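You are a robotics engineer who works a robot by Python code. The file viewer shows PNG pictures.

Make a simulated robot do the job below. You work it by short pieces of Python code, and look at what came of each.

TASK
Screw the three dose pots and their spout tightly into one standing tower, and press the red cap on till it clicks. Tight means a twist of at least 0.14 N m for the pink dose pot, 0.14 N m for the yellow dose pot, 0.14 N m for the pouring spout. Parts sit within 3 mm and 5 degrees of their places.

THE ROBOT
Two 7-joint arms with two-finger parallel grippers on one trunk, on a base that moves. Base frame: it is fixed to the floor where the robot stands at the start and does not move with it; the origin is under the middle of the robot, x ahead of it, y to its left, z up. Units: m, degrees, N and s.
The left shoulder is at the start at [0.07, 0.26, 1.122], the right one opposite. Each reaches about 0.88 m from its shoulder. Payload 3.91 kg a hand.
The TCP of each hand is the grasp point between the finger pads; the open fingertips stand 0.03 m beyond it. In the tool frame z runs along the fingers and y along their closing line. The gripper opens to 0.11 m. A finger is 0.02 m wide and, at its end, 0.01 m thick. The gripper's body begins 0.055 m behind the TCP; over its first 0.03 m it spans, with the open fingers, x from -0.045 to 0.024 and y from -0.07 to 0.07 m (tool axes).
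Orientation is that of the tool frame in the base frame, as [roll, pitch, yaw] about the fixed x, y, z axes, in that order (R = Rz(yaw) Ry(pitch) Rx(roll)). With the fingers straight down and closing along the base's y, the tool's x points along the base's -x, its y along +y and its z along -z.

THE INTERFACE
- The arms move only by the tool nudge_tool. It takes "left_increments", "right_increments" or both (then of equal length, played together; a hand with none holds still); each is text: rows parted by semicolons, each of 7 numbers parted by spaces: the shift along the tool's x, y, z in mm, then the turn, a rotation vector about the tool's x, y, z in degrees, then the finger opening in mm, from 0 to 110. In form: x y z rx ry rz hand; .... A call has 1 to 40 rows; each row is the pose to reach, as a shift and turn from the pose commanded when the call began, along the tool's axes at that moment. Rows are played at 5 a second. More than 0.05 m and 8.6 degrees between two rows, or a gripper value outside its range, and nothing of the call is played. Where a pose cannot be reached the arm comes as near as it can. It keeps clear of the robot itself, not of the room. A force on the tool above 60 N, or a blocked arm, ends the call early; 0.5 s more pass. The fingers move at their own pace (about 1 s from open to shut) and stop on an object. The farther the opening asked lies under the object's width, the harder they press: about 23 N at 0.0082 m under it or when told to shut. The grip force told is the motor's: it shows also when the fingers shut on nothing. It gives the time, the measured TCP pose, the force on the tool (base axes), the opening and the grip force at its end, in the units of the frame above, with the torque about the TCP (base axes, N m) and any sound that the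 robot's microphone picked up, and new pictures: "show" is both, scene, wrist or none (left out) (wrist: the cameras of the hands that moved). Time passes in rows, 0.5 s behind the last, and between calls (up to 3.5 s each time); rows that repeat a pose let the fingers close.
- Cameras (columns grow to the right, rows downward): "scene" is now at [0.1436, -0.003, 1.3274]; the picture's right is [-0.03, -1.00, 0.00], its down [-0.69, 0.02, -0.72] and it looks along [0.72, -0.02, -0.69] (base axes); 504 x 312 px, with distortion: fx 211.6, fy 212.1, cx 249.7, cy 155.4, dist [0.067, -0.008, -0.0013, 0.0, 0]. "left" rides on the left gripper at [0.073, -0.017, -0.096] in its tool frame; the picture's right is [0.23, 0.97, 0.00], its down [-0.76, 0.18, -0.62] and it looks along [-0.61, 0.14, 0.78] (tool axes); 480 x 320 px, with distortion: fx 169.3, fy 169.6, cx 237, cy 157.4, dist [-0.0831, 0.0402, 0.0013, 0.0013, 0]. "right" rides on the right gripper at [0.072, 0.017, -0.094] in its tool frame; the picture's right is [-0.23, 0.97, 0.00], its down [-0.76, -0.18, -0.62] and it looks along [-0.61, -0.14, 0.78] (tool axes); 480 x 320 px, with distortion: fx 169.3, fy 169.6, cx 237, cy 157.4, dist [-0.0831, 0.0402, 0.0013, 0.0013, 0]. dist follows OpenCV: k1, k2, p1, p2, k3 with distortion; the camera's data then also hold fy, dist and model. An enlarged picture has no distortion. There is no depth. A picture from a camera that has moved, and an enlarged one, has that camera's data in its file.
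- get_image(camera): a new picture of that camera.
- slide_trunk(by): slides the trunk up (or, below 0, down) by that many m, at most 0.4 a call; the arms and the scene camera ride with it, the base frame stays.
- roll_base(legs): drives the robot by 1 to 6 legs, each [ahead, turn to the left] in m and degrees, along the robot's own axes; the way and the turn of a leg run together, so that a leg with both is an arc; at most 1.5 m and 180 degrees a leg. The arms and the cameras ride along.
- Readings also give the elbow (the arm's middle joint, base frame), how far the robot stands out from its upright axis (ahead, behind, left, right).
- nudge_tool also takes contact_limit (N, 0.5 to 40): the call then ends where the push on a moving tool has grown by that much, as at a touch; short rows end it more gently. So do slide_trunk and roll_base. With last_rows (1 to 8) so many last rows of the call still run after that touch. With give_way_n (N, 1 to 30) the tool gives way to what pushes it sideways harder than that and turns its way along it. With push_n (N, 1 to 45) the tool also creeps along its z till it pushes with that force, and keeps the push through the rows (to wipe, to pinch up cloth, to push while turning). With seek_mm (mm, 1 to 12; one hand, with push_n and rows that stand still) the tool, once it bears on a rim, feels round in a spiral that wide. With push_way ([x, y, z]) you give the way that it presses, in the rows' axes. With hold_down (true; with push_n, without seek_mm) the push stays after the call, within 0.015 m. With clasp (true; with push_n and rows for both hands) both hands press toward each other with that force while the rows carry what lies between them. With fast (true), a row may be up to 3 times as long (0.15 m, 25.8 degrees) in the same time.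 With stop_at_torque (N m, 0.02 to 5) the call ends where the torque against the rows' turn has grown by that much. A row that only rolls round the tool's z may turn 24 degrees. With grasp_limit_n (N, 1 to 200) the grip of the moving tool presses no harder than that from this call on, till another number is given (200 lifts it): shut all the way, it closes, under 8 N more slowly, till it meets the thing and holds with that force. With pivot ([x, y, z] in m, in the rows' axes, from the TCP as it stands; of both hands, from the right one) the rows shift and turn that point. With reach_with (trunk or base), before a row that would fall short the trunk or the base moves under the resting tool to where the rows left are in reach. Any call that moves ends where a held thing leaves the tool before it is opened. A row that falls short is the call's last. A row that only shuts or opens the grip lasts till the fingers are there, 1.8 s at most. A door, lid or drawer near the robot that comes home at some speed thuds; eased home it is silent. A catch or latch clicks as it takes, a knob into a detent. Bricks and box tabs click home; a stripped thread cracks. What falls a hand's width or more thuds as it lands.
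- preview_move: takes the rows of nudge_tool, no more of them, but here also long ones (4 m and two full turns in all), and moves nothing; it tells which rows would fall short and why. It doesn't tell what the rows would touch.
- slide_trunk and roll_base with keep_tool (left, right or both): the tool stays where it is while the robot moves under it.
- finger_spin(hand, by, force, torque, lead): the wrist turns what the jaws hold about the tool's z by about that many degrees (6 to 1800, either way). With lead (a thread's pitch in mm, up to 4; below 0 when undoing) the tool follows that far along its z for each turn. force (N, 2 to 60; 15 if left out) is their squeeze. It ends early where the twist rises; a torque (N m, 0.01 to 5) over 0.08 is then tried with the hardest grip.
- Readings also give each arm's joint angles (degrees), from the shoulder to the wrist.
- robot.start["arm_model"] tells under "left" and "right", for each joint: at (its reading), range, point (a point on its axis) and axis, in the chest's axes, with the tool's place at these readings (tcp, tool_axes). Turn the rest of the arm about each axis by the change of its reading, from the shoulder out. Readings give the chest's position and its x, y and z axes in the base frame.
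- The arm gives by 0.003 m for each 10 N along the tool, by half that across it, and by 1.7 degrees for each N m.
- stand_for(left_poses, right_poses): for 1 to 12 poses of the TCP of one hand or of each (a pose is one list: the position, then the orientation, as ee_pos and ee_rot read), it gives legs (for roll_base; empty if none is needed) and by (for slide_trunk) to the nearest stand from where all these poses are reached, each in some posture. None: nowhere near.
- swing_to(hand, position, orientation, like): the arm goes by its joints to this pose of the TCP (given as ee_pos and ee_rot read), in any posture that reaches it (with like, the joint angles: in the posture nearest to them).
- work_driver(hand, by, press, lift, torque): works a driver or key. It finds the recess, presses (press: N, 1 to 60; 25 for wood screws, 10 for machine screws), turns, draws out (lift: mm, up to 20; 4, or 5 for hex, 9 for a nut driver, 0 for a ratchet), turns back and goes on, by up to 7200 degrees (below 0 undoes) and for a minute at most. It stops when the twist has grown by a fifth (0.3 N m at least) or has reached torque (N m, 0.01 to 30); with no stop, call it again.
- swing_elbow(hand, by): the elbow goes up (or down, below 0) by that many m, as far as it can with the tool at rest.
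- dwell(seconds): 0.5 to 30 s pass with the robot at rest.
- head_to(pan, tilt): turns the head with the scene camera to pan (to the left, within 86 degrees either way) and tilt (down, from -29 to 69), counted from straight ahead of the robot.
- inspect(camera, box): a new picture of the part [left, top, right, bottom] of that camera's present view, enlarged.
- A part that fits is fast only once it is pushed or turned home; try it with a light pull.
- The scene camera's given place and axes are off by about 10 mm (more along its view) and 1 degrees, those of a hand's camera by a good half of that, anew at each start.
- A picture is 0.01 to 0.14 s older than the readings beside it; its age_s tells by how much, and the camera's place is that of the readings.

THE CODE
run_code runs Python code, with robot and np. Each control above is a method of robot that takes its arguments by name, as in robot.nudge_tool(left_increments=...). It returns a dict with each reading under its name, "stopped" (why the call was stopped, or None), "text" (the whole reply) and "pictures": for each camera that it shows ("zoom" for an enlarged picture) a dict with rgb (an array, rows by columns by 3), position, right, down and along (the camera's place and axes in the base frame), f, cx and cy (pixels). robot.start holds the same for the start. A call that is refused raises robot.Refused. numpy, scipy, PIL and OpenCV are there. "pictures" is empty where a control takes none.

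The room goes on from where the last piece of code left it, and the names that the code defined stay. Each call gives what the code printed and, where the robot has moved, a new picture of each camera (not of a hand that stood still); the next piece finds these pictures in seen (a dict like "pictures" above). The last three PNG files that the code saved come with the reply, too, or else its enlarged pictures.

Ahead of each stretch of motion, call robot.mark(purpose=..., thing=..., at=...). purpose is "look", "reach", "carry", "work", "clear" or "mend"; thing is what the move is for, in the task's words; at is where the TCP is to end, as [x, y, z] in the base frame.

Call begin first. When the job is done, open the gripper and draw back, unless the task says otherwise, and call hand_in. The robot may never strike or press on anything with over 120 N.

Request:
begin()

```text
The code runs in /workdir/runs/start0.
t: 0.0
left_ee_pos: [0.5179, 0.3658, 1.1878]
left_ee_rot: [180.0, -0.1, 180.0]
left_wrist_force: [0.6, 0.4, -0.3]
left_ft_torque: [-0.01, 0.04, 0.01]
left_gripper_width: 0.11
left_grasp_force: 0.0
left_joint angles: [150.0, 24.8, -144.5, 80.6, -83.6, 53.9, 122.1]
left_elbow: [0.2684, 0.4036, 1.4108]
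right_ee_pos: [0.3118, -0.0575, 1.2172]
right_ee_rot: [180.0, 0.1, 179.9]
right_wrist_force: [0.6, 0.0, 0.5]
right_ft_torque: [0.01, -0.03, -0.01]
right_gripper_width: 0.11
right_grasp_force: 0.0
right_joint angles: [146.1, 11.9, -82.4, 110.6, -83.6, 57.8, -163.6]
right_elbow: [0.2753, -0.3073, 1.4355]
trunk travel left (down, up): [-0.632, 0.308]
robot x, y, heading: [-0.0011, -0.0003, -0.2]
stands out: [0.57, 0.284, 0.484, 0.37]
chest position: [0.0001, 0.0011, 1.1226]
chest axes: [[1.0, 0.0, -0.0001], [0.0, 1.0, -0.0001], [0.0001, 0.0001, 1.0]]
head pan, tilt: [-1.9, 43.5]
at 0 s; pictures: scene, right, left
```

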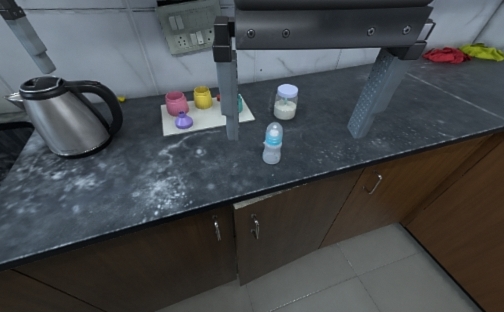

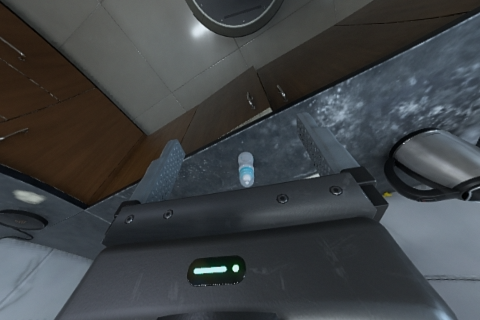

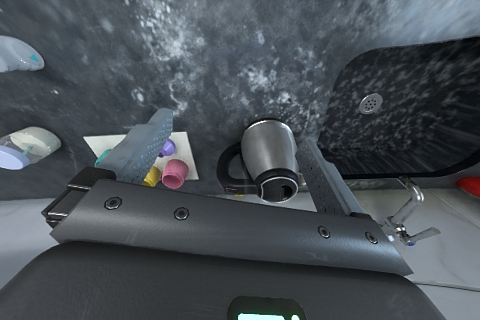

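```python
print(robot.start.keys())
print(robot.start['text'] if 'text' in robot.start else '')
print(robot.start['arm_model'])
for k,v in robot.start['pictures'].items():
    print(k,{a:(b if a!='rgb' else b.shape) for a,b in v.items()})
r=robot.inspect(camera='scene',box=[150,70,270,145])
z0=r['pictures']['zoom']
print({a:(b if a!='rgb' else b.shape) for a,b in z0.items()})
r=robot.inspect(camera='left',box=[80,115,210,200])
z1=r['pictures']['zoom']
print({a:(b if a!='rgb' else b.shape) for a,b in z1.items()})
```

```text
dict_keys(['stopped', 'text', 't', 'left_ee_pos', 'left_ee_rot', 'left_wrist_force', 'left_ft_torque', 'left_gripper_width', 'left_grasp_force', 'left_joint angles', 'left_elbow', 'right_ee_pos', 'right_ee_rot', 'right_wrist_force', 'right_ft_torque', 'right_gripper_width', 'right_grasp_force', 'right_joint angles', 'right_elbow', 'trunk travel left (down, up)', 'robot x, y, heading', 'stands out', 'chest position', 'chest axes', 'head pan, tilt', 'pictures', 'arm_model'])
t: 0.0
left_ee_pos: [0.5179, 0.3658, 1.1878]
left_ee_rot: [180.0, -0.1, 180.0]
left_wrist_force: [0.6, 0.4, -0.3]
left_ft_torque: [-0.01, 0.04, 0.01]
left_gripper_width: 0.11
left_grasp_force: 0.0
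left_joint angles: [150.0, 24.8, -144.5, 80.6, -83.6, 53.9, 122.1]
left_elbow: [0.2684, 0.4036, 1.4108]
right_ee_pos: [0.3118, -0.0575, 1.2172]
right_ee_rot: [180.0, 0.1, 179.9]
right_wrist_force: [0.6, 0.0, 0.5]
right_ft_torque: [0.01, -0.03, -0.01]
right_gripper_width: 0.11
right_grasp_force: 0.0
right_joint angles: [146.1, 11.9, -82.4, 110.6, -83.6, 57.8, -163.6]
right_elbow: [0.2753, -0.3073, 1.4355]
trunk travel left (down, up): [-0.632, 0.308]
robot x, y, heading: [-0.0011, -0.0003, -0.2]
stands out: [0.57, 0.284, 0.484, 0.37]
chest position: [0.0001, 0.0011, 1.1226]
chest axes: [[1.0, 0.0, -0.0001], [0.0, 1.0, -0.0001], [0.0001, 0.0001, 1.0]]
head pan, tilt: [-1.9, 43.5]
{'left': {'at': [150.05, 24.75, -144.49, 80.65, -83.65, 53.92, 122.12], 'range': [[-66.0, 170.0], [-23.0, 147.0], [-147.0, 147.0], [2.0, 144.0], [-84.0, 84.0], [-115.0, 115.0], [-172.0, 172.0]], 'point': [[0.0698, 0.1877, 0.0001], [0.0698, 0.26, 0.0001], [0.1213, 0.3076, 0.0894], [0.267, 0.4021, 0.2918], [0.4831, 0.3126, 0.3018], [0.5164, 0.3656, 0.2561], [0.5164, 0.3657, 0.2011]], 'axis': [[0.0, -1.0, -0.0001], [-0.8665, -0.0001, 0.4992], [-0.4533, -0.4186, -0.7869], [0.3331, 0.7393, -0.5852], [-0.3129, -0.4987, -0.8083], [-0.8471, 0.5314, 0.0001], [0.0, -0.0002, 1.0]], 'slides': [False, False, False, False, False, False, False], 'tcp': [0.5164, 0.3657, 0.0661], 'tool_axes': [[-1.0, -0.0004, 0.0], [-0.0004, 1.0, 0.0002], [0.0, 0.0002, -1.0]]}, 'right': {'at': [146.13, 11.87, -82.38, 110.63, -83.65, 57.77, -163.63], 'range': [[-66.0, 170.0], [-23.0, 147.0], [-147.0, 147.0], [2.0, 144.0], [-84.0, 84.0], [-115.0, 115.0], [-172.0, 172.0]], 'point': [[0.0698, -0.1879, 0.0001], [0.0698, -0.2603, 0.0001], [0.1317, -0.2836, 0.0923], [0.2763, -0.3081, 0.3151], [0.2483, -0.076, 0.3277], [0.3113, -0.0575, 0.2864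], [0.3113, -0.0575, 0.2314]], 'axis': [[0.0, -1.0, -0.0001], [0.8304, 0.0001, -0.5572], [0.5453, -0.2058, 0.8126], [-0.8382, -0.1299, 0.5296], [0.5115, 0.1492, 0.8462], [-0.2805, 0.9599, 0.0004], [0.0004, 0.0005, -1.0]], 'slides': [False, False, False, False, False, False, False], 'tcp': [0.3113, -0.0574, 0.0964], 'tool_axes': [[-1.0, 0.0014, -0.0004], [0.0014, 1.0, 0.0005], [0.0004, 0.0005, -1.0]]}}
scene {'position': array([ 0.1436, -0.003 ,  1.3274]), 'right': array([-3.360e-02, -9.994e-01,  1.000e-04]), 'down': array([-0.6887,  0.0231, -0.7247]), 'along': array([ 0.7243, -0.0244, -0.6891]), 'f': 211.6, 'cx': 249.7, 'cy': 155.4, 'fy': 212.1, 'dist': array([ 0.067 , -0.008 , -0.0013,  0.    ,  0.    ]), 'model': 'radial', 'age_s': 0.092, 'rgb': (312, 504, 3)}
right {'position': array([ 0.2404, -0.0397,  1.3115]), 'right': array([0.228 , 0.9736, 0.0012]), 'down': array([ 0.7604, -0.1788,  0.6244]), 'along': array([ 0.6082, -0.1414, -0.7812]), 'f': 169.3, 'cx': 237.0, 'cy': 157.4, 'fy': 169.6, 'dist': array([-0.0831,  0.0402,  0.0013,  0.0013,  0.    ]), 'model': 'radial', 'age_s': 0.093, 'rgb': (320, 480, 3)}
left {'position': array([0.4437, 0.3474, 1.2829]), 'right': array([-2.287e-01,  9.735e-01,  2.000e-04]), 'down': array([0.7617, 0.1788, 0.6228]), 'along': array([ 0.6062,  0.1426, -0.7823]), 'f': 169.3, 'cx': 237.0, 'cy': 157.4, 'fy': 169.6, 'dist': array([-0.0831,  0.0402,  0.0013,  0.0013,  0.    ]), 'model': 'radial', 'age_s': 0.102, 'rgb': (320, 480, 3)}
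{'position': array([ 0.1436, -0.003 ,  1.3274]), 'right': array([-3.360e-02, -9.994e-01,  1.000e-04]), 'down': array([-0.6887,  0.0231, -0.7247]), 'along': array([ 0.7243, -0.0244, -0.6891]), 'f': 894.8, 'cx': 416.8, 'cy': 355.6, 'age_s': 0.092, 'rgb': (313, 504, 3)}
{'position': array([0.4437, 0.3474, 1.2829]), 'right': array([-2.287e-01,  9.735e-01,  2.000e-04]), 'down': array([0.7617, 0.1788, 0.6228]), 'along': array([ 0.6062,  0.1426, -0.7823]), 'f': 590.1, 'cx': 574.2, 'cy': 160.4, 'age_s': 0.102, 'rgb': (320, 480, 3)}
at 0 s; pictures: 002_zoom.png, 003_zoom.png
```

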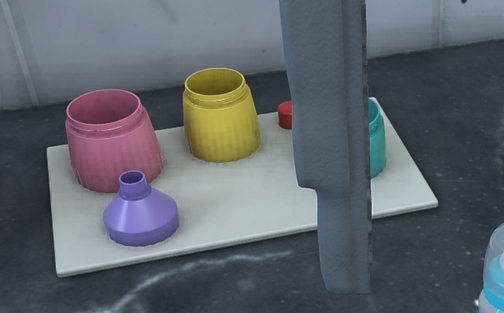

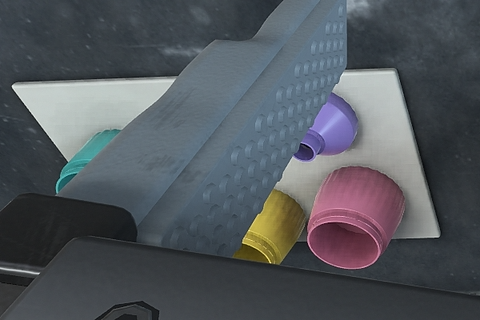

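```python
import cv2
from PIL import Image
from scipy.spatial.transform import Rotation as Rot
np.set_printoptions(precision=4,suppress=True)
def ray(p,u,v):
    fy=p.get('fy',p['f'])
    if 'dist' in p:
        K=np.array([[p['f'],0,p['cx']],[0,fy,p['cy']],[0,0,1.]])
        xy=cv2.undistortPoints(np.array([[[u,v]]],float),K,np.array(p['dist']))[0,0]
    else: xy=[(u-p['cx'])/p['f'],(v-p['cy'])/fy]
    d=np.array(p['along'])+xy[0]*np.array(p['right'])+xy[1]*np.array(p['down'])
    return np.array(p['position']),d/np.linalg.norm(d)
def tri(*obs):
    A=np.zeros((3,3));b=np.zeros(3);rs=[]
    for p,u,v in obs:
        o,d=ray(p,u,v);M=np.eye(3)-np.outer(d,d);A+=M;b+=M@o;rs.append((o,d))
    X=np.linalg.solve(A,b)
    return X,[np.linalg.norm(np.cross(X-o,d)) for o,d in rs]
def onz(p,u,v,z):
    o,d=ray(p,u,v);return o+d*(z-o[2])/d[2]
def proj(p,X):
    X=np.atleast_2d(X)-np.array(p['position'])
    x=X@np.array(p['right']);y=X@np.array(p['down']);z=X@np.array(p['along'])
    x=x/z;y=y/z
    if 'dist' in p:
        k1,k2,p1,p2,k3=p['dist'];r2=x*x+y*y;k=1+k1*r2+k2*r2*r2+k3*r2**3
        x,y=x*k+2*p1*x*y+p2*(r2+2*x*x),y*k+p1*(r2+2*y*y)+2*p2*x*y
    return np.stack([p['cx']+p['f']*x,p['cy']+p.get('fy',p['f'])*y],1)
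print('mat front left',tri((z0,57,274),(z1,396,70)))
print('mat back left',tri((z0,48,147),(z1,440,236)))
print('mat front right',tri((z0,438,204),(z1,13,84)))
print('spout top',tri((z0,132,177),(z1,304,152)))
print('pink top',tri((z0,103,107),(z1,344,246)))
Z={}
for n,b in dict(pink=[158,85,198,120],yel=[185,82,225,113],sp=[165,105,200,133],teal=[225,85,265,120]).items():
    Z[n]=robot.inspect(camera='scene',box=b)['pictures']['zoom']
    print(n,Z[n]['rgb'].shape,Z[n]['f'])
```

```text
mat front left (array([0.701 , 0.2632, 0.8876]), [np.float64(0.005771260957035777), np.float64(0.00577126095703567)])
mat back left (array([0.8693, 0.3121, 0.8982]), [np.float64(0.009086935797989837), np.float64(0.009086935797990326)])
mat front right (array([ 0.7935, -0.04  ,  0.8791]), [np.float64(0.00917945264163825), np.float64(0.009179452641638261)])
spout top (array([0.762 , 0.2069, 0.9334]), [np.float64(0.00772194447751072), np.float64(0.007721944477510635)])
pink top (array([0.8391, 0.2416, 0.9532]), [np.float64(0.008202098015455924), np.float64(0.008202098015456316)])
pink (313, 504, 3) 1911.1
yel (313, 504, 3) 2160.4
sp (313, 504, 3) 2379.5
teal (313, 504, 3) 1919.8
at 0 s; pictures: 005_zoom.png, 006_zoom.png, 007_zoom.png
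```

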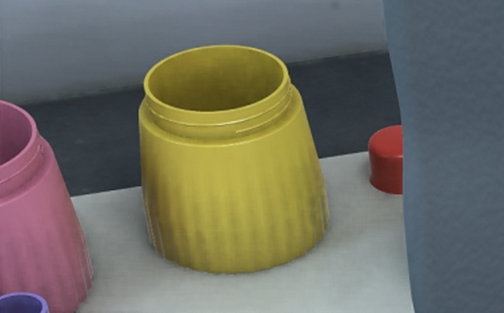

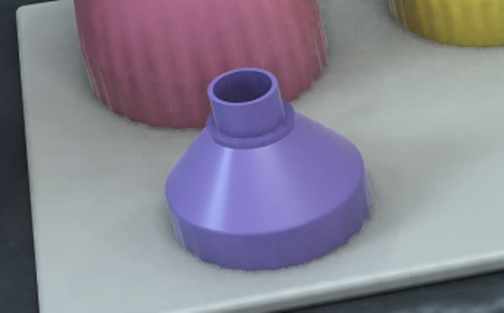

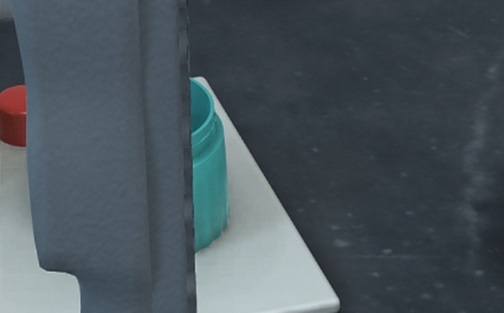

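```python
S0=robot.start['pictures']['scene'];L0=robot.start['pictures']['left'];R0=robot.start['pictures']['right']
def save(p,name,s=2):
    im=p['rgb'] if isinstance(p,dict) else p
    Image.fromarray(im).resize((im.shape[1]*s,im.shape[0]*s),Image.LANCZOS).save(name)
save(S0,'s0.png',3)
for n,(u,v) in dict(e1=(0,263),e2=(232,198),e3=(363,164),e4=(503,128),bottle=(271,158),jar=(285,114),kettle=(82,143),teal=(233,110),wall1=(130,98),wall2=(320,79)).items():
    print(n,onz(S0,u,v,0.885))
zb=robot.inspect(camera='scene',box=[220,75,340,175])['pictures']['zoom'];save(zb,'zb.png')
zr=robot.inspect(camera='right',box=[170,110,320,210])['pictures']['zoom'];save(zr,'zr.png')
```

```text
e1 [0.3305 0.4605 0.885 ]
e2 [0.456  0.0307 0.885 ]
e3 [ 0.5618 -0.3413  0.885 ]
e4 [ 0.7078 -0.842   0.885 ]
bottle [ 0.5952 -0.082   0.885 ]
jar [ 0.8313 -0.1602  0.885 ]
kettle [0.6811 0.5004 0.885 ]
teal [0.8666 0.0377 0.885 ]
wall1 [0.9647 0.46   0.885 ]
wall2 [ 1.1231 -0.3707  0.885 ]
at 0 s; pictures: s0.png, zb.png, zr.png
```

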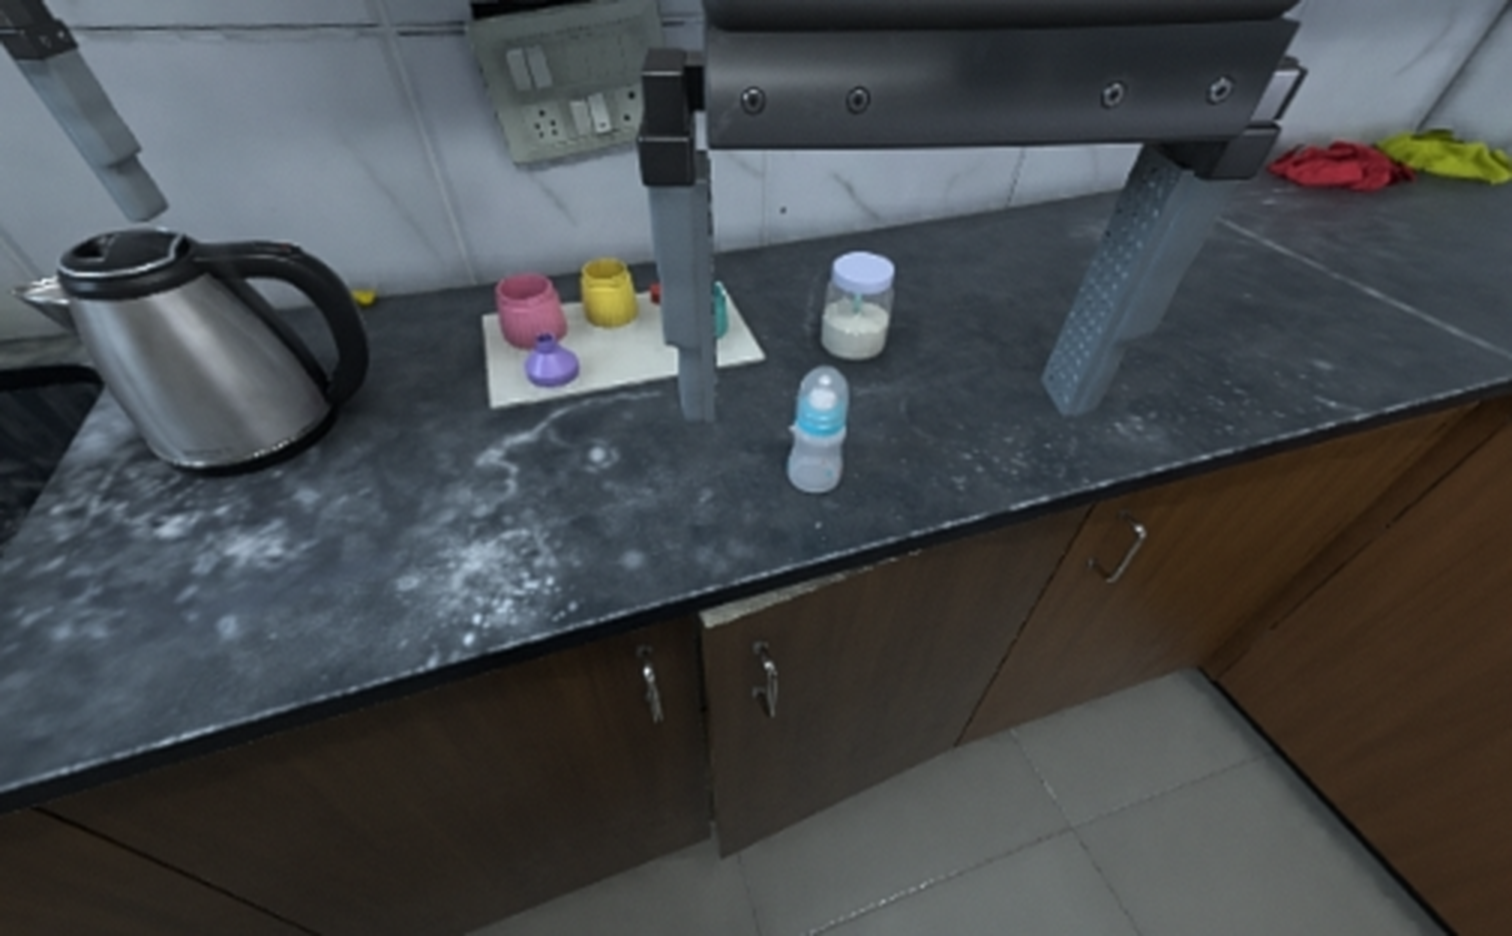

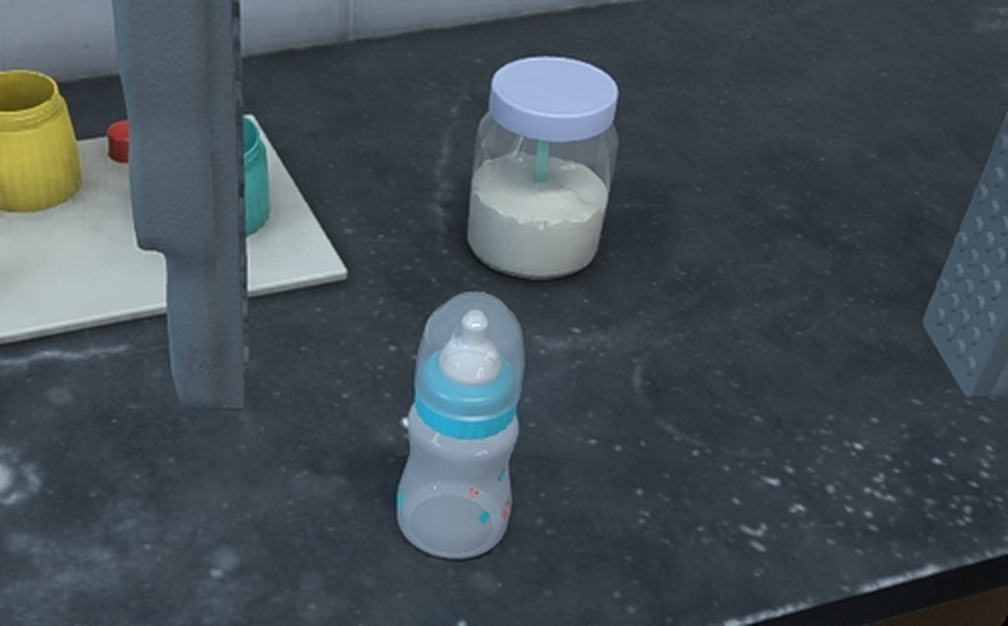

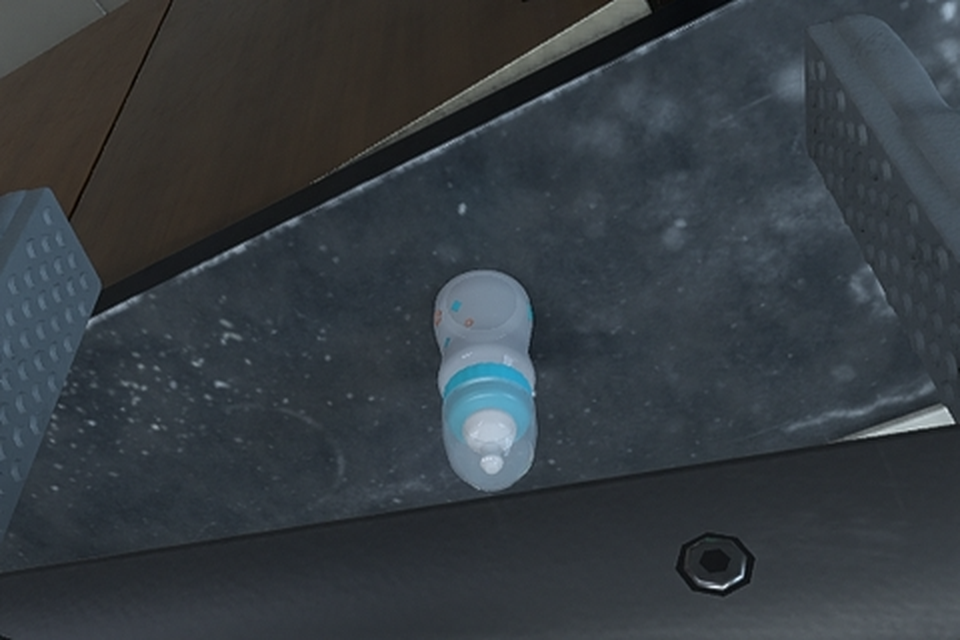

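```python
from scipy.optimize import least_squares
AM=robot.start['arm_model']
def fk(hand,q,full=False):
    m=AM[hand];R=np.eye(3);t=np.zeros(3);pts=[]
    for i in range(7):
        p=np.array(m['point'][i]);a=np.array(m['axis'][i]);a=a/np.linalg.norm(a)
        pts.append(R@p+t)
        th=np.radians(q[i]-m['at'][i]);K=np.array([[0,-a[2],a[1]],[a[2],0,-a[0]],[-a[1],a[0],0]])
        Ri=np.eye(3)+np.sin(th)*K+(1-np.cos(th))*K@K
        t=R@(p-Ri@p)+t;R=R@Ri
    P=R@np.array(m['tcp'])+t;Rt=R@np.array(m['tool_axes']).T
    return (P,Rt,np.array(pts)) if full else (P,Rt)
def Rz(d): return Rot.from_euler('z',d,degrees=True).as_matrix()
def Rdown(yaw): return Rz(yaw)@np.diag([-1.,1,-1])
def Rside(head,tilt):
    t=np.radians(tilt);z=np.array([np.cos(t),0,-np.sin(t)]);x=np.array([np.sin(t),0,np.cos(t)]);y=np.cross(z,x)
    return Rz(head)@np.stack([x,y,z],1)
def rpy(R): return Rot.from_matrix(R).as_euler('xyz',degrees=True)
def RR(e): return Rot.from_euler('xyz',e,degrees=True).as_matrix()
def ik(hand,P,R,base,q0=None,w=2e-5):
    x,y,h,cz=base;Pc=Rz(-h)@(np.array(P)-[x,y,cz]);Rc=Rz(-h)@R
    rg=np.array(AM[hand]['range']);q0=np.clip(np.array(AM[hand]['at'] if q0 is None else q0,float),rg[:,0]+1.01,rg[:,1]-1.01)
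    def f(q):
        p,r=fk(hand,q);return np.r_[p-Pc,0.2*Rot.from_matrix(Rc.T@r).as_rotvec(),w*(q-q0)]
    s=least_squares(f,q0,bounds=(rg[:,0]+1,rg[:,1]-1),x_scale=30)
    p,r,pts=fk(hand,s.x,True)
    return s.x,np.linalg.norm(s.fun[:6]),(Rz(h)@pts.T).T+[x,y,cz]
for q4 in [2,10,20,30,40,60,80]:
    q=np.array(AM['left']['at']);q[3]=q4;p,r,pts=fk('left',q,True);print(q4,np.linalg.norm(pts[5]-pts[1]))
nn=np.array([.961,.276,0]);tt=np.array([-.276,.961,0])
for n,(u,v,z) in dict(wall1=(126.7,98.3,.885),wall2=(383,64,.885),floor1=(240,285,0),floor2=(319,248,0),floor3=(400,223,0),floor4=(236,276,0)).items():
    X=onz(S0,u,v,z);print(n,X,X@nn,X@tt)
for n,o in dict(h1=((S0,256,219),(R0,254,109)),h2=((S0,217,222),(R0,286,98)),corner=((S0,234,205),(R0,256,69)),nip=((zb,237,160),(zr,246,233))).items():
    X,e=tri(*o);print(n,X,X@nn,X@tt,e)
P=dict(pink=[.839,.242,.945],yel=[.885,.15,.945],sp=[.762,.207,.925],cap=[.92,.085,.925],t1=[.85,.04,.99],t4=[.85,.04,1.13])
print(robot.stand_for(left_poses=[list(p)+[180,0,180] for p in P.values()],right_poses=[[.835,.035,.925]+list(rpy(Rside(50,20)))])['text'])
print(robot.stand_for(right_poses=[list(p)+[180,0,180] for p in P.values()],left_poses=[[.835,.04,.925]+list(rpy(Rside(-15,20)))])['text'])
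```

```text
2 0.6248509388381718
10 0.6270059543951757
20 0.6256745747731972
30 0.6198839588498907
40 0.6096867747681302
60 0.5764884421549425
80 0.5273340958764707
wall1 [0.9621 0.4719 0.885 ] 1.0548645646823744 0.18796973236279202
wall2 [ 1.273  -0.7356  0.885 ] 1.0203307912770527 -1.0582513098682416
floor1 [0.5142 0.0375 0.    ] 0.5045482786409766 -0.10587923625085677
floor2 [ 0.6979 -0.4491  0.    ] 0.5467728882740382 -0.6242014750115044
floor3 [ 0.8541 -1.0259  0.    ] 0.5376406754338754 -1.2216204384732487
floor4 [0.5584 0.0601 0.    ] 0.5532433496036391 -0.09636076584044707
h1 [ 0.5021 -0.035   0.7012] 0.4728472818449135 -0.1721645704513182 [np.float64(0.0007011572678731112), np.float64(0.000701157267873171)]
h2 [0.4711 0.0813 0.7424] 0.47512861554781766 -0.051891146990409705 [np.float64(0.00291682225868779), np.float64(0.0029168222586878206)]
corner [ 0.2796 -0.0091  1.1206] 0.2661397181273071 -0.08594390661414607 [np.float64(0.019330575143455913), np.float64(0.019330575143455896)]
nip [ 0.5281 -0.0773  1.0464] 0.4861662342724197 -0.22008281831586624 [np.float64(0.005419989733397696), np.float64(0.0054199897333976205)]
legs: [[0.0, -45.0], [0.3182, 0.0], [0.0, 45.0]]
by: 0.0
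legs: None
by: None
at 0 s; pictures: scene
```

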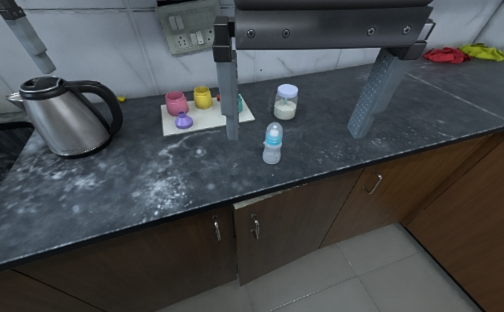

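```python
import time
t0=time.time()
for tb,h in [(-.2,10),(-.2,0),(-.25,8),(-.25,0),(-.28,0),(-.28,-8)]:
  for cz in [1.1226,1.2]:
    b=.165*nn+tb*tt;base=(b[0],b[1],h,cz)
    print('base',np.round(base,3))
    for n,p in P.items():
        if n in('sp',):continue
        q,e,pts=ik('left',p,Rdown(0),base);print('   ',n,np.round(q),round(e,4),np.round(pts[3],2))
    q,e,pts=ik('right',[.84,.03,.92],Rside(50,20),base);print('    R',np.round(q),round(e,4),np.round(pts[3],2),np.round(pts[4],2))
print(time.time()-t0)
```

```text
base [ 0.214 -0.147 10.     1.123]
    pink [ 113.   10. -144.   53.  -60.   47.  125.] 0.0 [0.58 0.23 1.24]
    yel [ 105.   -6. -146.   31.  -67.   56.  122.] 0.0069 [0.61 0.13 1.2 ]
    cap [ 102.  -11. -146.   28.  -59.   54.  132.] 0.025 [0.61 0.09 1.18]
    t1 [ 115.  -11. -139.   47.  -64.   54.  139.] 0.0 [0.59 0.09 1.26]
    t4 [ 128.  -13. -146.   43.  -67.   69.  135.] 0.0187 [0.55 0.07 1.33]
    R [  65.   17.  -77.   96.  -15.  -42. -103.] 0.0 [ 0.68 -0.41  0.97] [ 0.73 -0.18  0.99]
base [ 0.214 -0.147 10.     1.2  ]
    pink [ 105.   11. -141.   53.  -56.   40.  128.] 0.0 [0.59 0.24 1.27]
    yel [  97.   -6. -146.   27.  -62.   52.  124.] 0.0033 [0.62 0.13 1.22]
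    cap [  94.  -12. -146.   24.  -55.   50.  134.] 0.0242 [0.62 0.09 1.2 ]
    t1 [ 108.   -8. -135.   50.  -62.   44.  142.] 0.0 [0.6  0.11 1.29]
    t4 [ 120.  -14. -146.   41.  -68.   66.  133.] 0.002 [0.58 0.07 1.36]
    R [  55.   15.  -77.   90.   -4.  -36. -117.] 0.0 [ 0.65 -0.41  0.99] [ 0.71 -0.18  0.99]
base [ 0.214 -0.147  0.     1.123]
    pink [ 119.   28. -142.   71.  -62.   36.  130.] 0.0 [0.6  0.27 1.27]
    yel [ 113.   14. -140.   57.  -63.   42.  133.] 0.0 [0.63 0.19 1.25]
    cap [ 105.    0. -146.   35.  -65.   54.  129.] 0.0001 [0.66 0.1  1.19]
    t1 [ 119.    9. -131.   68.  -67.   40.  147.] 0.0 [0.62 0.15 1.29]
    t4 [ 128.   -4. -146.   45.  -83.   66.  123.] 0.0008 [0.6  0.07 1.33]
    R [  66.    4.  -77.   84.  -17.  -35. -107.] 0.0 [ 0.63 -0.4   0.97] [ 0.72 -0.18  0.99]
base [ 0.214 -0.147  0.     1.2  ]
    pink [ 111.   29. -141.   71.  -57.   29.  133.] 0.0 [0.61 0.28 1.3 ]
    yel [ 106.   15. -139.   58.  -58.   36.  136.] 0.0 [0.65 0.19 1.28]
    cap [  99.    2. -146.   38.  -55.   47.  138.] 0.0 [0.66 0.11 1.23]
    t1 [ 112.   10. -130.   71.  -62.   32.  151.] 0.0 [0.64 0.16 1.32]
    t4 [ 125.    6. -134.   62.  -72.   48.  141.] 0.0 [0.61 0.13 1.4 ]
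    R [  57.    2.  -77.   78.   -8.  -29. -120.] 0.0 [ 0.6  -0.39  1.  ] [ 0.71 -0.18  0.99]
base [ 0.228 -0.195  8.     1.123]
    pink [ 115.   18. -145.   58.  -61.   43.  122.] 0.0 [0.59 0.22 1.25]
    yel [ 109.    4. -146.   43.  -63.   52.  124.] 0.0 [0.62 0.13 1.22]
    cap [ 103.   -5. -146.   29.  -64.   54.  125.] 0.012 [0.64 0.07 1.18]
    t1 [ 118.    2. -133.   60.  -66.   44.  139.] 0.0 [0.6  0.11 1.28]
    t4 [ 128.   -7. -146.   44.  -77.   67.  123.] 0.0085 [0.58 0.05 1.33]
    R [  66.    7.  -78.   89.  -14.  -43. -104.] 0.0 [ 0.68 -0.41  0.97] [ 0.73 -0.18  0.99]
base [ 0.228 -0.195  8.     1.2  ]
    pink [ 107.   20. -142.   59.  -56.   37.  125.] 0.0 [0.6  0.23 1.28]
    yel [ 103.    5. -145.   45.  -55.   45.  130.] 0.0 [0.63 0.14 1.26]
    cap [  95.   -6. -146.   26.  -59.   51.  127.] 0.0101 [0.64 0.07 1.2 ]
    t1 [ 111.    3. -132.   63.  -62.   36.  143.] 0.0 [0.62 0.12 1.31]
    t4 [ 123.   -2. -139.   55.  -69.   55.  134.] 0.0 [0.59 0.08 1.39]
    R [  56.    6.  -79.   83.   -3.  -37. -118.] 0.0 [ 0.65 -0.41  0.99] [ 0.71 -0.18  0.99]
base [ 0.228 -0.195  0.     1.123]
    pink [ 120.   32. -145.   71.  -62.   36.  125.] 0.0 [0.59 0.25 1.27]
    yel [ 115.   20. -141.   61.  -63.   40.  131.] 0.0 [0.64 0.18 1.26]
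    cap [ 109.    9. -144.   48.  -61.   47.  133.] 0.0 [0.66 0.1  1.22]
    t1 [ 121.   16. -132.   75.  -66.   37.  146.] 0.0 [0.63 0.14 1.3 ]
    t4 [ 133.    5. -144.   59.  -76.   60.  130.] 0.0 [0.59 0.08 1.36]
    R [  66.   -3.  -78.   80.  -15.  -37. -108.] 0.0 [ 0.64 -0.41  0.98] [ 0.72 -0.18  0.99]
base [ 0.228 -0.195  0.     1.2  ]
    pink [ 112.   34. -143.   72.  -56.   30.  128.] 0.0 [0.61 0.26 1.3 ]
    yel [ 108.   21. -140.   62.  -57.   34.  133.] 0.0 [0.65 0.18 1.29]
    cap [ 101.   10. -142.   47.  -56.   41.  135.] 0.0 [0.67 0.11 1.25]
    t1 [ 114.   17. -132.   77.  -61.   30.  149.] 0.0 [0.64 0.15 1.33]
    t4 [ 127.   13. -134.   70.  -71.   45.  141.] 0.0 [0.61 0.13 1.41]
    R [  57.   -4.  -79.   73.   -6.  -31. -120.] 0.0 [ 0.61 -0.4   1.  ] [ 0.71 -0.18  0.99]
base [ 0.236 -0.224  0.     1.123]
    pink [ 121.   35. -146.   70.  -63.   36.  122.] 0.0 [0.59 0.24 1.27]
    yel [ 116.   23. -143.   63.  -62.   40.  129.] 0.0 [0.64 0.17 1.26]
    cap [ 110.   13. -143.   51.  -61.   45.  131.] 0.0 [0.66 0.1  1.23]
    t1 [ 123.   19. -133.   78.  -66.   36.  145.] 0.0 [0.62 0.14 1.3 ]
    t4 [ 134.   10. -143.   62.  -76.   57.  129.] 0.0 [0.59 0.08 1.37]
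    R [  66.   -7.  -79.   76.  -14.  -37. -108.] 0.0 [ 0.65 -0.41  0.98] [ 0.72 -0.18  0.99]
base [ 0.236 -0.224  0.     1.2  ]
    pink [ 113.   36. -145.   71.  -56.   30.  125.] 0.0 [0.61 0.25 1.3 ]
    yel [ 108.   24. -141.   63.  -57.   33.  131.] 0.0 [0.65 0.18 1.29]
    cap [ 102.   14. -141.   51.  -56.   39.  133.] 0.0 [0.67 0.11 1.26]
    t1 [ 115.   21. -133.   80.  -60.   28.  148.] 0.0 [0.64 0.15 1.33]
    t4 [ 128.   17. -135.   73.  -71.   44.  140.] 0.0 [0.61 0.12 1.41]
    R [  57.   -8.  -80.   69.   -4.  -31. -121.] 0.0 [ 0.62 -0.4   1.  ] [ 0.71 -0.18  0.99]
base [ 0.236 -0.224 -8.     1.123]
    pink [ 127.   49. -146.   78.  -69.   28.  121.] 0.0 [0.6  0.26 1.26]
    yel [ 122.   37. -145.   75.  -63.   33.  132.] 0.0 [0.65 0.19 1.27]
    cap [ 115.   28. -141.   67.  -62.   35.  135.] 0.0 [0.68 0.14 1.25]
    t1 [ 128.   31. -136.   89.  -66.   32.  149.] 0.0 [0.64 0.16 1.31]
    t4 [ 139.   23. -141.   75.  -79.   49.  134.] 0.0 [0.61 0.12 1.38]
    R [  66.  -18.  -80.   65.  -14.  -30. -111.] 0.0 [ 0.61 -0.39  0.99] [ 0.71 -0.18  0.99]
base [ 0.236 -0.224 -8.     1.2  ]
    pink [ 119.   50. -146.   79.  -60.   23.  124.] 0.0 [0.61 0.27 1.3 ]
    yel [ 114.   38. -143.   75.  -57.   27.  135.] 0.0 [0.66 0.2  1.3 ]
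    cap [ 107.   29. -140.   66.  -56.   30.  138.] 0.0 [0.69 0.14 1.28]
    t1 [ 120.   33. -137.   91.  -60.   24.  152.] 0.0 [0.66 0.17 1.34]
    t4 [ 133.   29. -137.   85.  -71.   39.  145.] 0.0 [0.63 0.15 1.42]
    R [  57.  -19.  -80.   57.   -7.  -24. -123.] 0.0 [ 0.58 -0.38  1.01] [ 0.7  -0.18  0.99]
2.91809344291687
at 0 s; pictures: none, as the robot has not moved
```

```python
robot.mark(purpose='look',thing='dose pots',at=robot.start['left_ee_pos'])
r=robot.head_to(pan=27,tilt=24)
S1=r['pictures']['scene'];save(S1,'s1.png',3)
Z1={}
c=proj(S1,[.82,.14,.91])[0];print(c)
Z1['all']=robot.inspect(camera='scene',box=[int(c[0]-60),int(c[1]-37),int(c[0]+60),int(c[1]+37)])['pictures']['zoom'];save(Z1['all'],'z1.png')
print(r['text'])
```

```text
[312.0501 197.2351]
t: 1.3
left_ee_pos: [0.5179, 0.3658, 1.1878]
left_ee_rot: [180.0, -0.1, 180.0]
left_wrist_force: [-1.0, -0.3, -0.3]
left_ft_torque: [0.01, -0.01, 0.0]
left_gripper_width: 0.11
left_grasp_force: 0.0
left_joint angles: [150.0, 24.7, -144.5, 80.6, -83.6, 53.9, 122.1]
left_elbow: [0.2684, 0.4036, 1.4108]
right_ee_pos: [0.3118, -0.0575, 1.2172]
right_ee_rot: [180.0, 0.1, 179.9]
right_wrist_force: [1.1, 0.5, -0.3]
right_ft_torque: [-0.03, -0.02, 0.04]
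right_gripper_width: 0.11
right_grasp_force: 0.0
right_joint angles: [146.1, 11.9, -82.4, 110.6, -83.6, 57.8, -163.6]
right_elbow: [0.2779, -0.3077, 1.4381]
trunk travel left (down, up): [-0.632, 0.308]
robot x, y, heading: [-0.0011, -0.0003, -0.2]
stands out: [0.57, 0.284, 0.484, 0.37]
chest position: [0.0001, 0.0011, 1.1226]
chest axes: [[1.0, 0.0, -0.0002], [0.0, 1.0, -0.0001], [0.0002, 0.0001, 1.0]]
head pan, tilt: [27.1, 24.0]
at 1 s; pictures: scene, s1.png, z1.png
```

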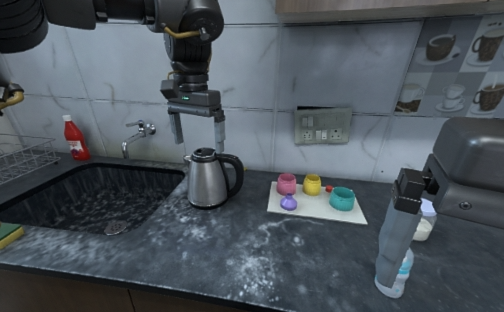

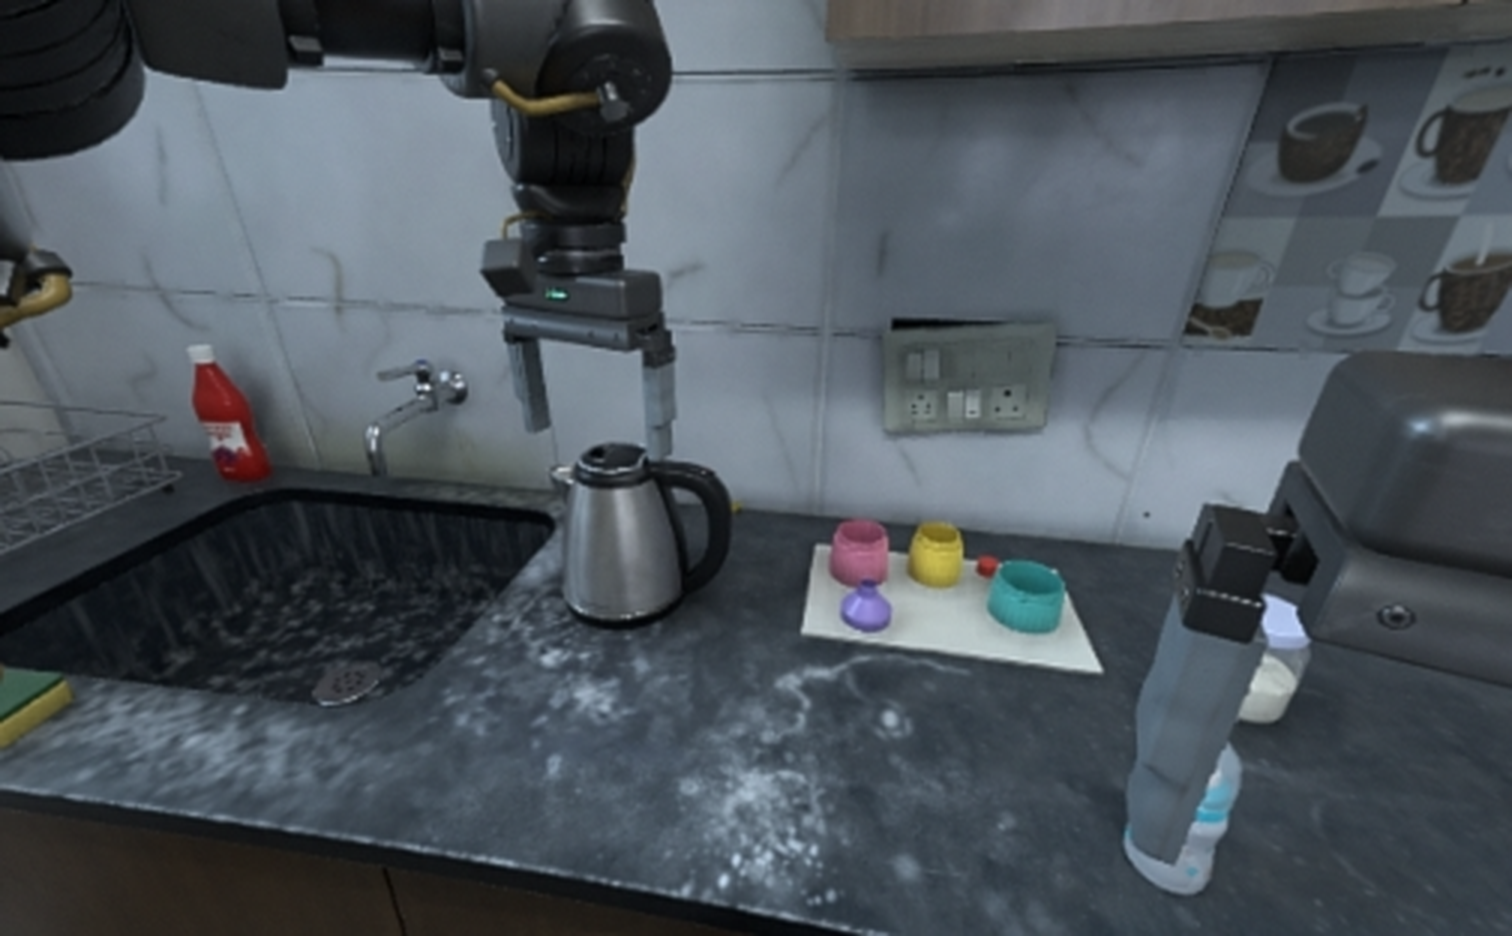

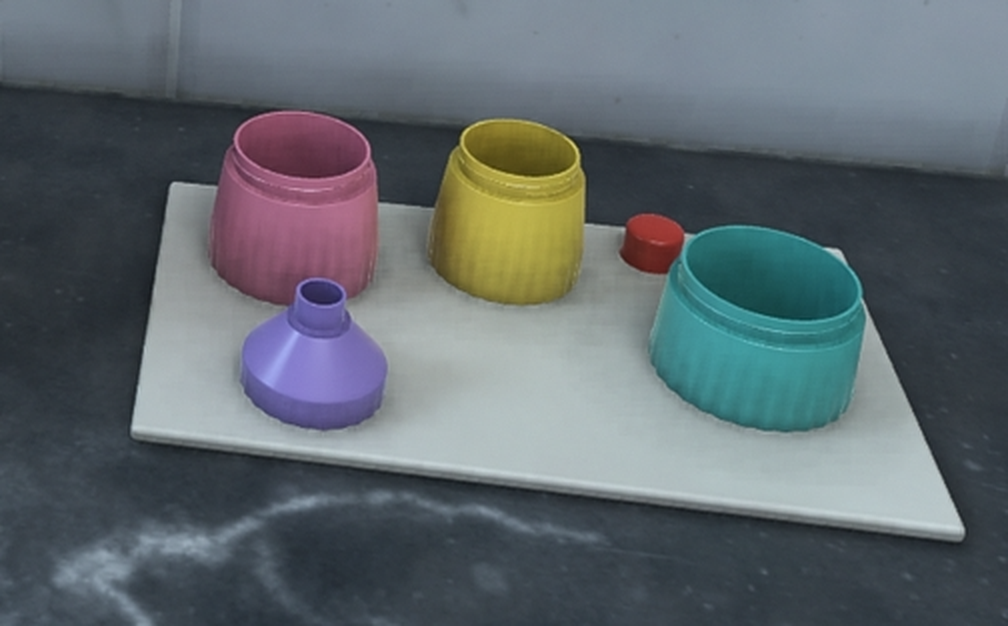

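```python
def onplane(p,u,v,n,d0):
    o,d=ray(p,u,v);return o+d*(d0-o@n)/(d@n)
for u,v1,v2 in [(850,69,40),(1100,61,33),(1400,48,22)]:
    X=onplane(S1,u/3,v1/3,nn,1.04);Y=onz(S1,u/3,v2/3,X[2]);print(X,X@tt,Y,Y@nn,Y@tt)
for u,v in [(820,516),(1110,546)]:
    X=onz(S1,u/3,v/3,.885);print('wall',X,X@nn)
for u,v in [(885,432),(1055,325)]:
    X=onplane(S1,u/3,v/3,nn,1.03);print('switch',X,X@tt)
zc=robot.inspect(camera='scene',box=[260,0,380,75])['pictures']['zoom'];save(zc,'zc.png')
zh=robot.inspect(camera='scene',box=[120,0,280,160])['pictures']['zoom'];save(zh,'zh.png',3);print(zh['rgb'].shape)
zh2=robot.inspect(camera='scene',box=[150,60,240,125])['pictures']['zoom'];save(zh2,'zh2.png',2)
def zoom(cam,p,X,w):
    c=proj(p,X)[0];H,W=p['rgb'].shape[:2];h=int(round(w*H/W))
    l=int(np.clip(round(c[0]-w/2),0,W-w));t=int(np.clip(round(c[1]-h/2),0,H-h))
    return robot.inspect(camera=cam,box=[l,t,l+w,t+h])['pictures']['zoom']
za=Z1['all']
for n,(u,v,z) in dict(pink=(148,102,.92),yel=(255,105,.92),sp=(157,178,.91),cap=(326,121,.90),teal=(380,163,.915)).items():
    X=onz(za,u,v,z);print(n,X);Z1[n]=zoom('scene',S1,X,60)
```

```text
[0.9833 0.3445 1.4742] 0.05973490592052121 [0.819  0.2883 1.4742] 0.8666520570843553 0.05101507757615916
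[1.0568 0.0884 1.4695] -0.20676903097727037 [0.8855 0.0855 1.4695] 0.8745489029318569 -0.1621865816563383
[ 1.1303 -0.1674  1.4628] -0.4728357962883211 [ 0.9574 -0.1234  1.4628] 0.8860416388305188 -0.3828747876111751
wall [0.978 0.349 0.885] 1.0361819560601873
wall [ 1.0829 -0.0466  0.885 ] 1.0277989986932063
switch [0.996  0.2638 1.0341] -0.02142300606738457
switch [1.0499 0.0763 1.1917] -0.2164249308381053
(313, 504, 3)
pink [0.8479 0.2451 0.92  ]
yel [0.8875 0.1561 0.92  ]
sp [0.7534 0.2059 0.91  ]
cap [0.9229 0.096  0.9   ]
teal [0.8514 0.0445 0.915 ]
at 1 s; pictures: zc.png, zh.png, zh2.png
```

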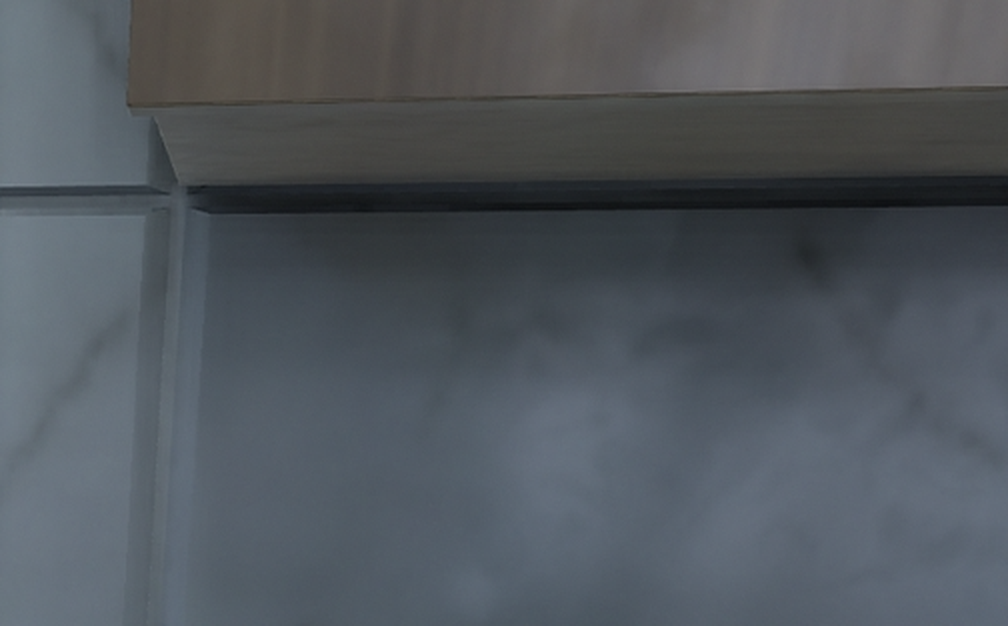

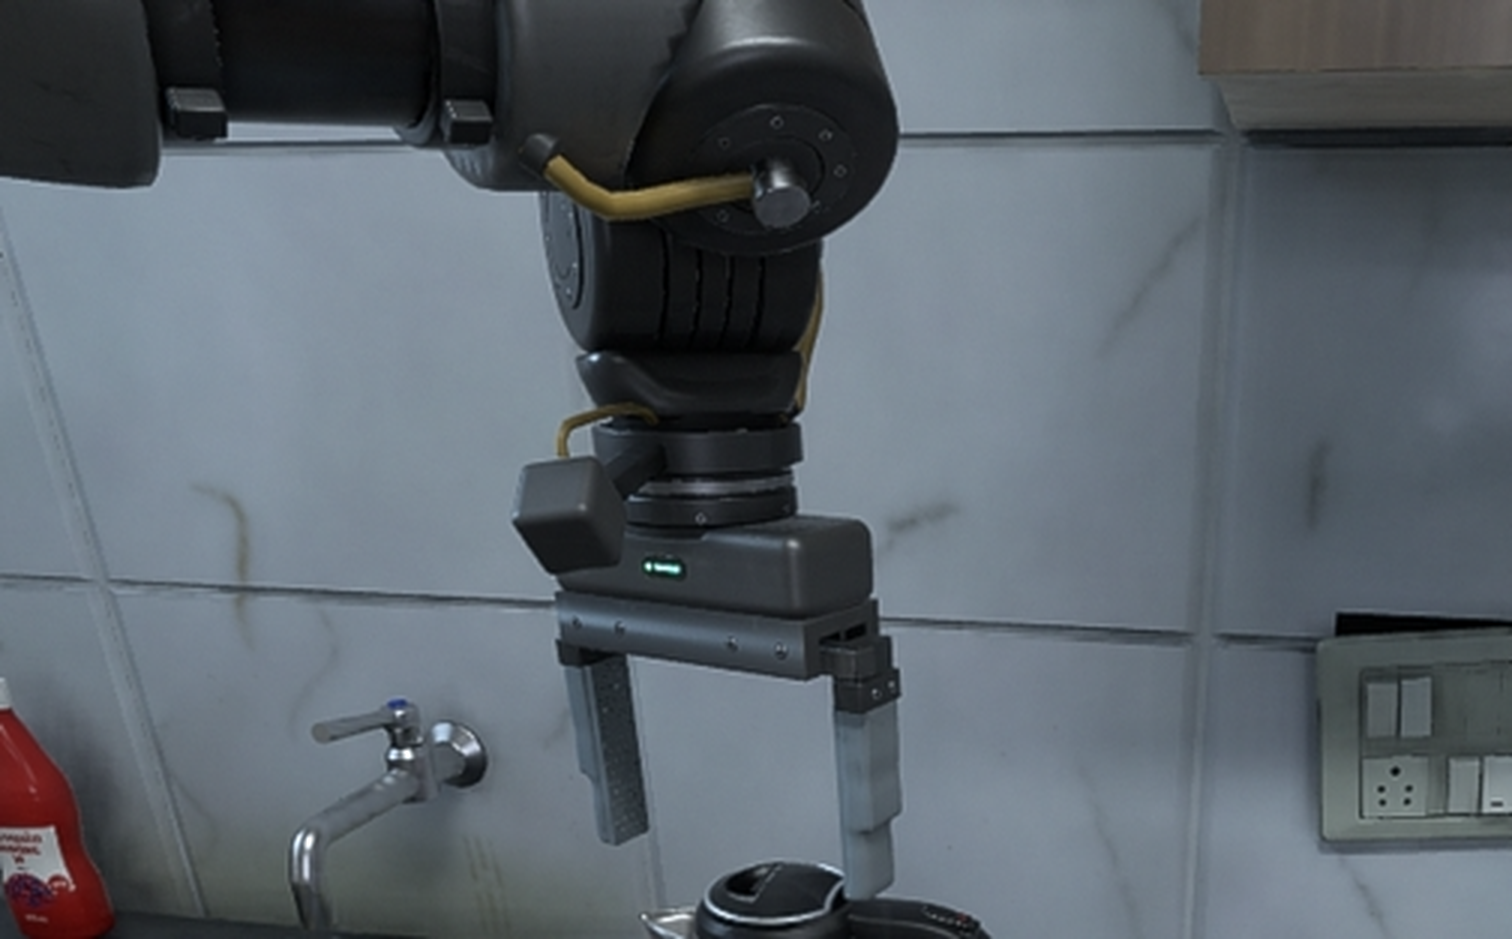

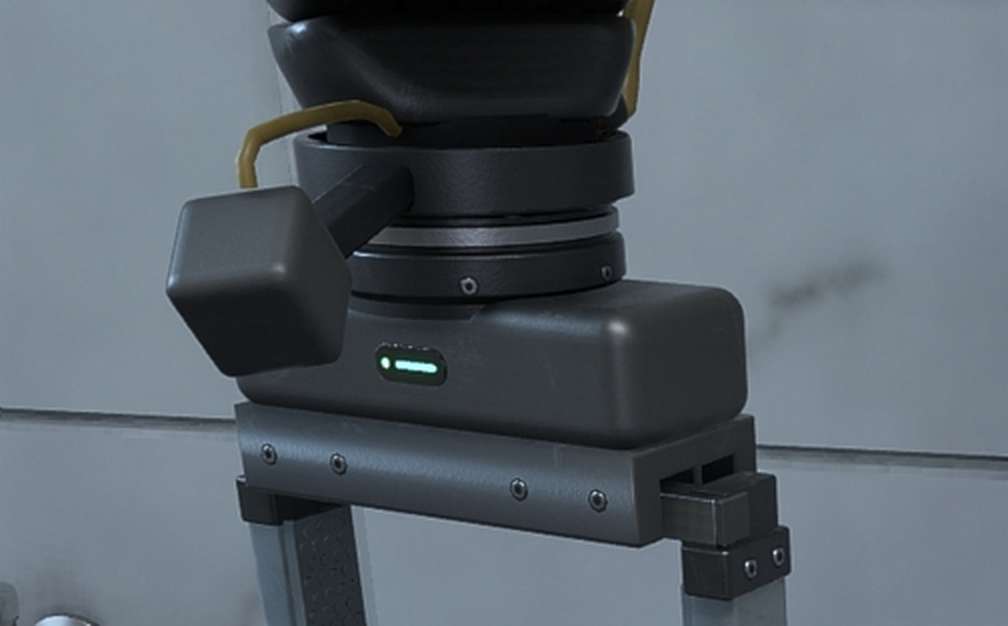

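```python
robot.mark(purpose='reach',thing='dose pots',at=[0.745,0.171,1.188])
r=robot.roll_base(legs=[[0.06,-50],[0.19,0],[0.06,50]])
print(r['text'])
S2=r['pictures']['scene'];save(S2,'s2.png',3)
last=r
```

```text
t: 11.0
left_ee_pos: [0.8169, -0.0375, 1.1885]
left_ee_rot: [180.0, 0.1, 158.8]
left_wrist_force: [-0.6, 0.3, 0.0]
left_ft_torque: [0.0, -0.02, 0.0]
left_gripper_width: 0.11
left_grasp_force: 0.0
left_joint angles: [150.0, 24.8, -144.4, 80.5, -83.8, 53.9, 122.0]
left_elbow: [0.5955, 0.0847, 1.4155]
right_ee_pos: [0.4718, -0.359, 1.219]
right_ee_rot: [-180.0, 0.0, 158.8]
right_wrist_force: [-0.1, -0.1, 0.6]
right_ft_torque: [-0.02, 0.03, 0.01]
right_gripper_width: 0.11
right_grasp_force: 0.0
right_joint angles: [146.1, 11.9, -82.3, 110.7, -83.6, 57.8, -163.6]
right_elbow: [0.35, -0.5806, 1.4381]
trunk travel left (down, up): [-0.632, 0.308]
robot x, y, heading: [0.2018, -0.19, -21.2]
stands out: [0.57, 0.284, 0.484, 0.37]
chest position: [0.2031, -0.1934, 1.1218]
chest axes: [[0.933, -0.3599, -0.0001], [0.3599, 0.933, -0.0001], [0.0002, 0.0001, 1.0]]
head pan, tilt: [27.1, 24.0]
stops so far: 1
stopped in leg 3: the robot was blocked (the scanner: something stands in an arm's way); the commanded pose is now the measured one
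at 11 s; pictures: scene, right, left, s2.png
```

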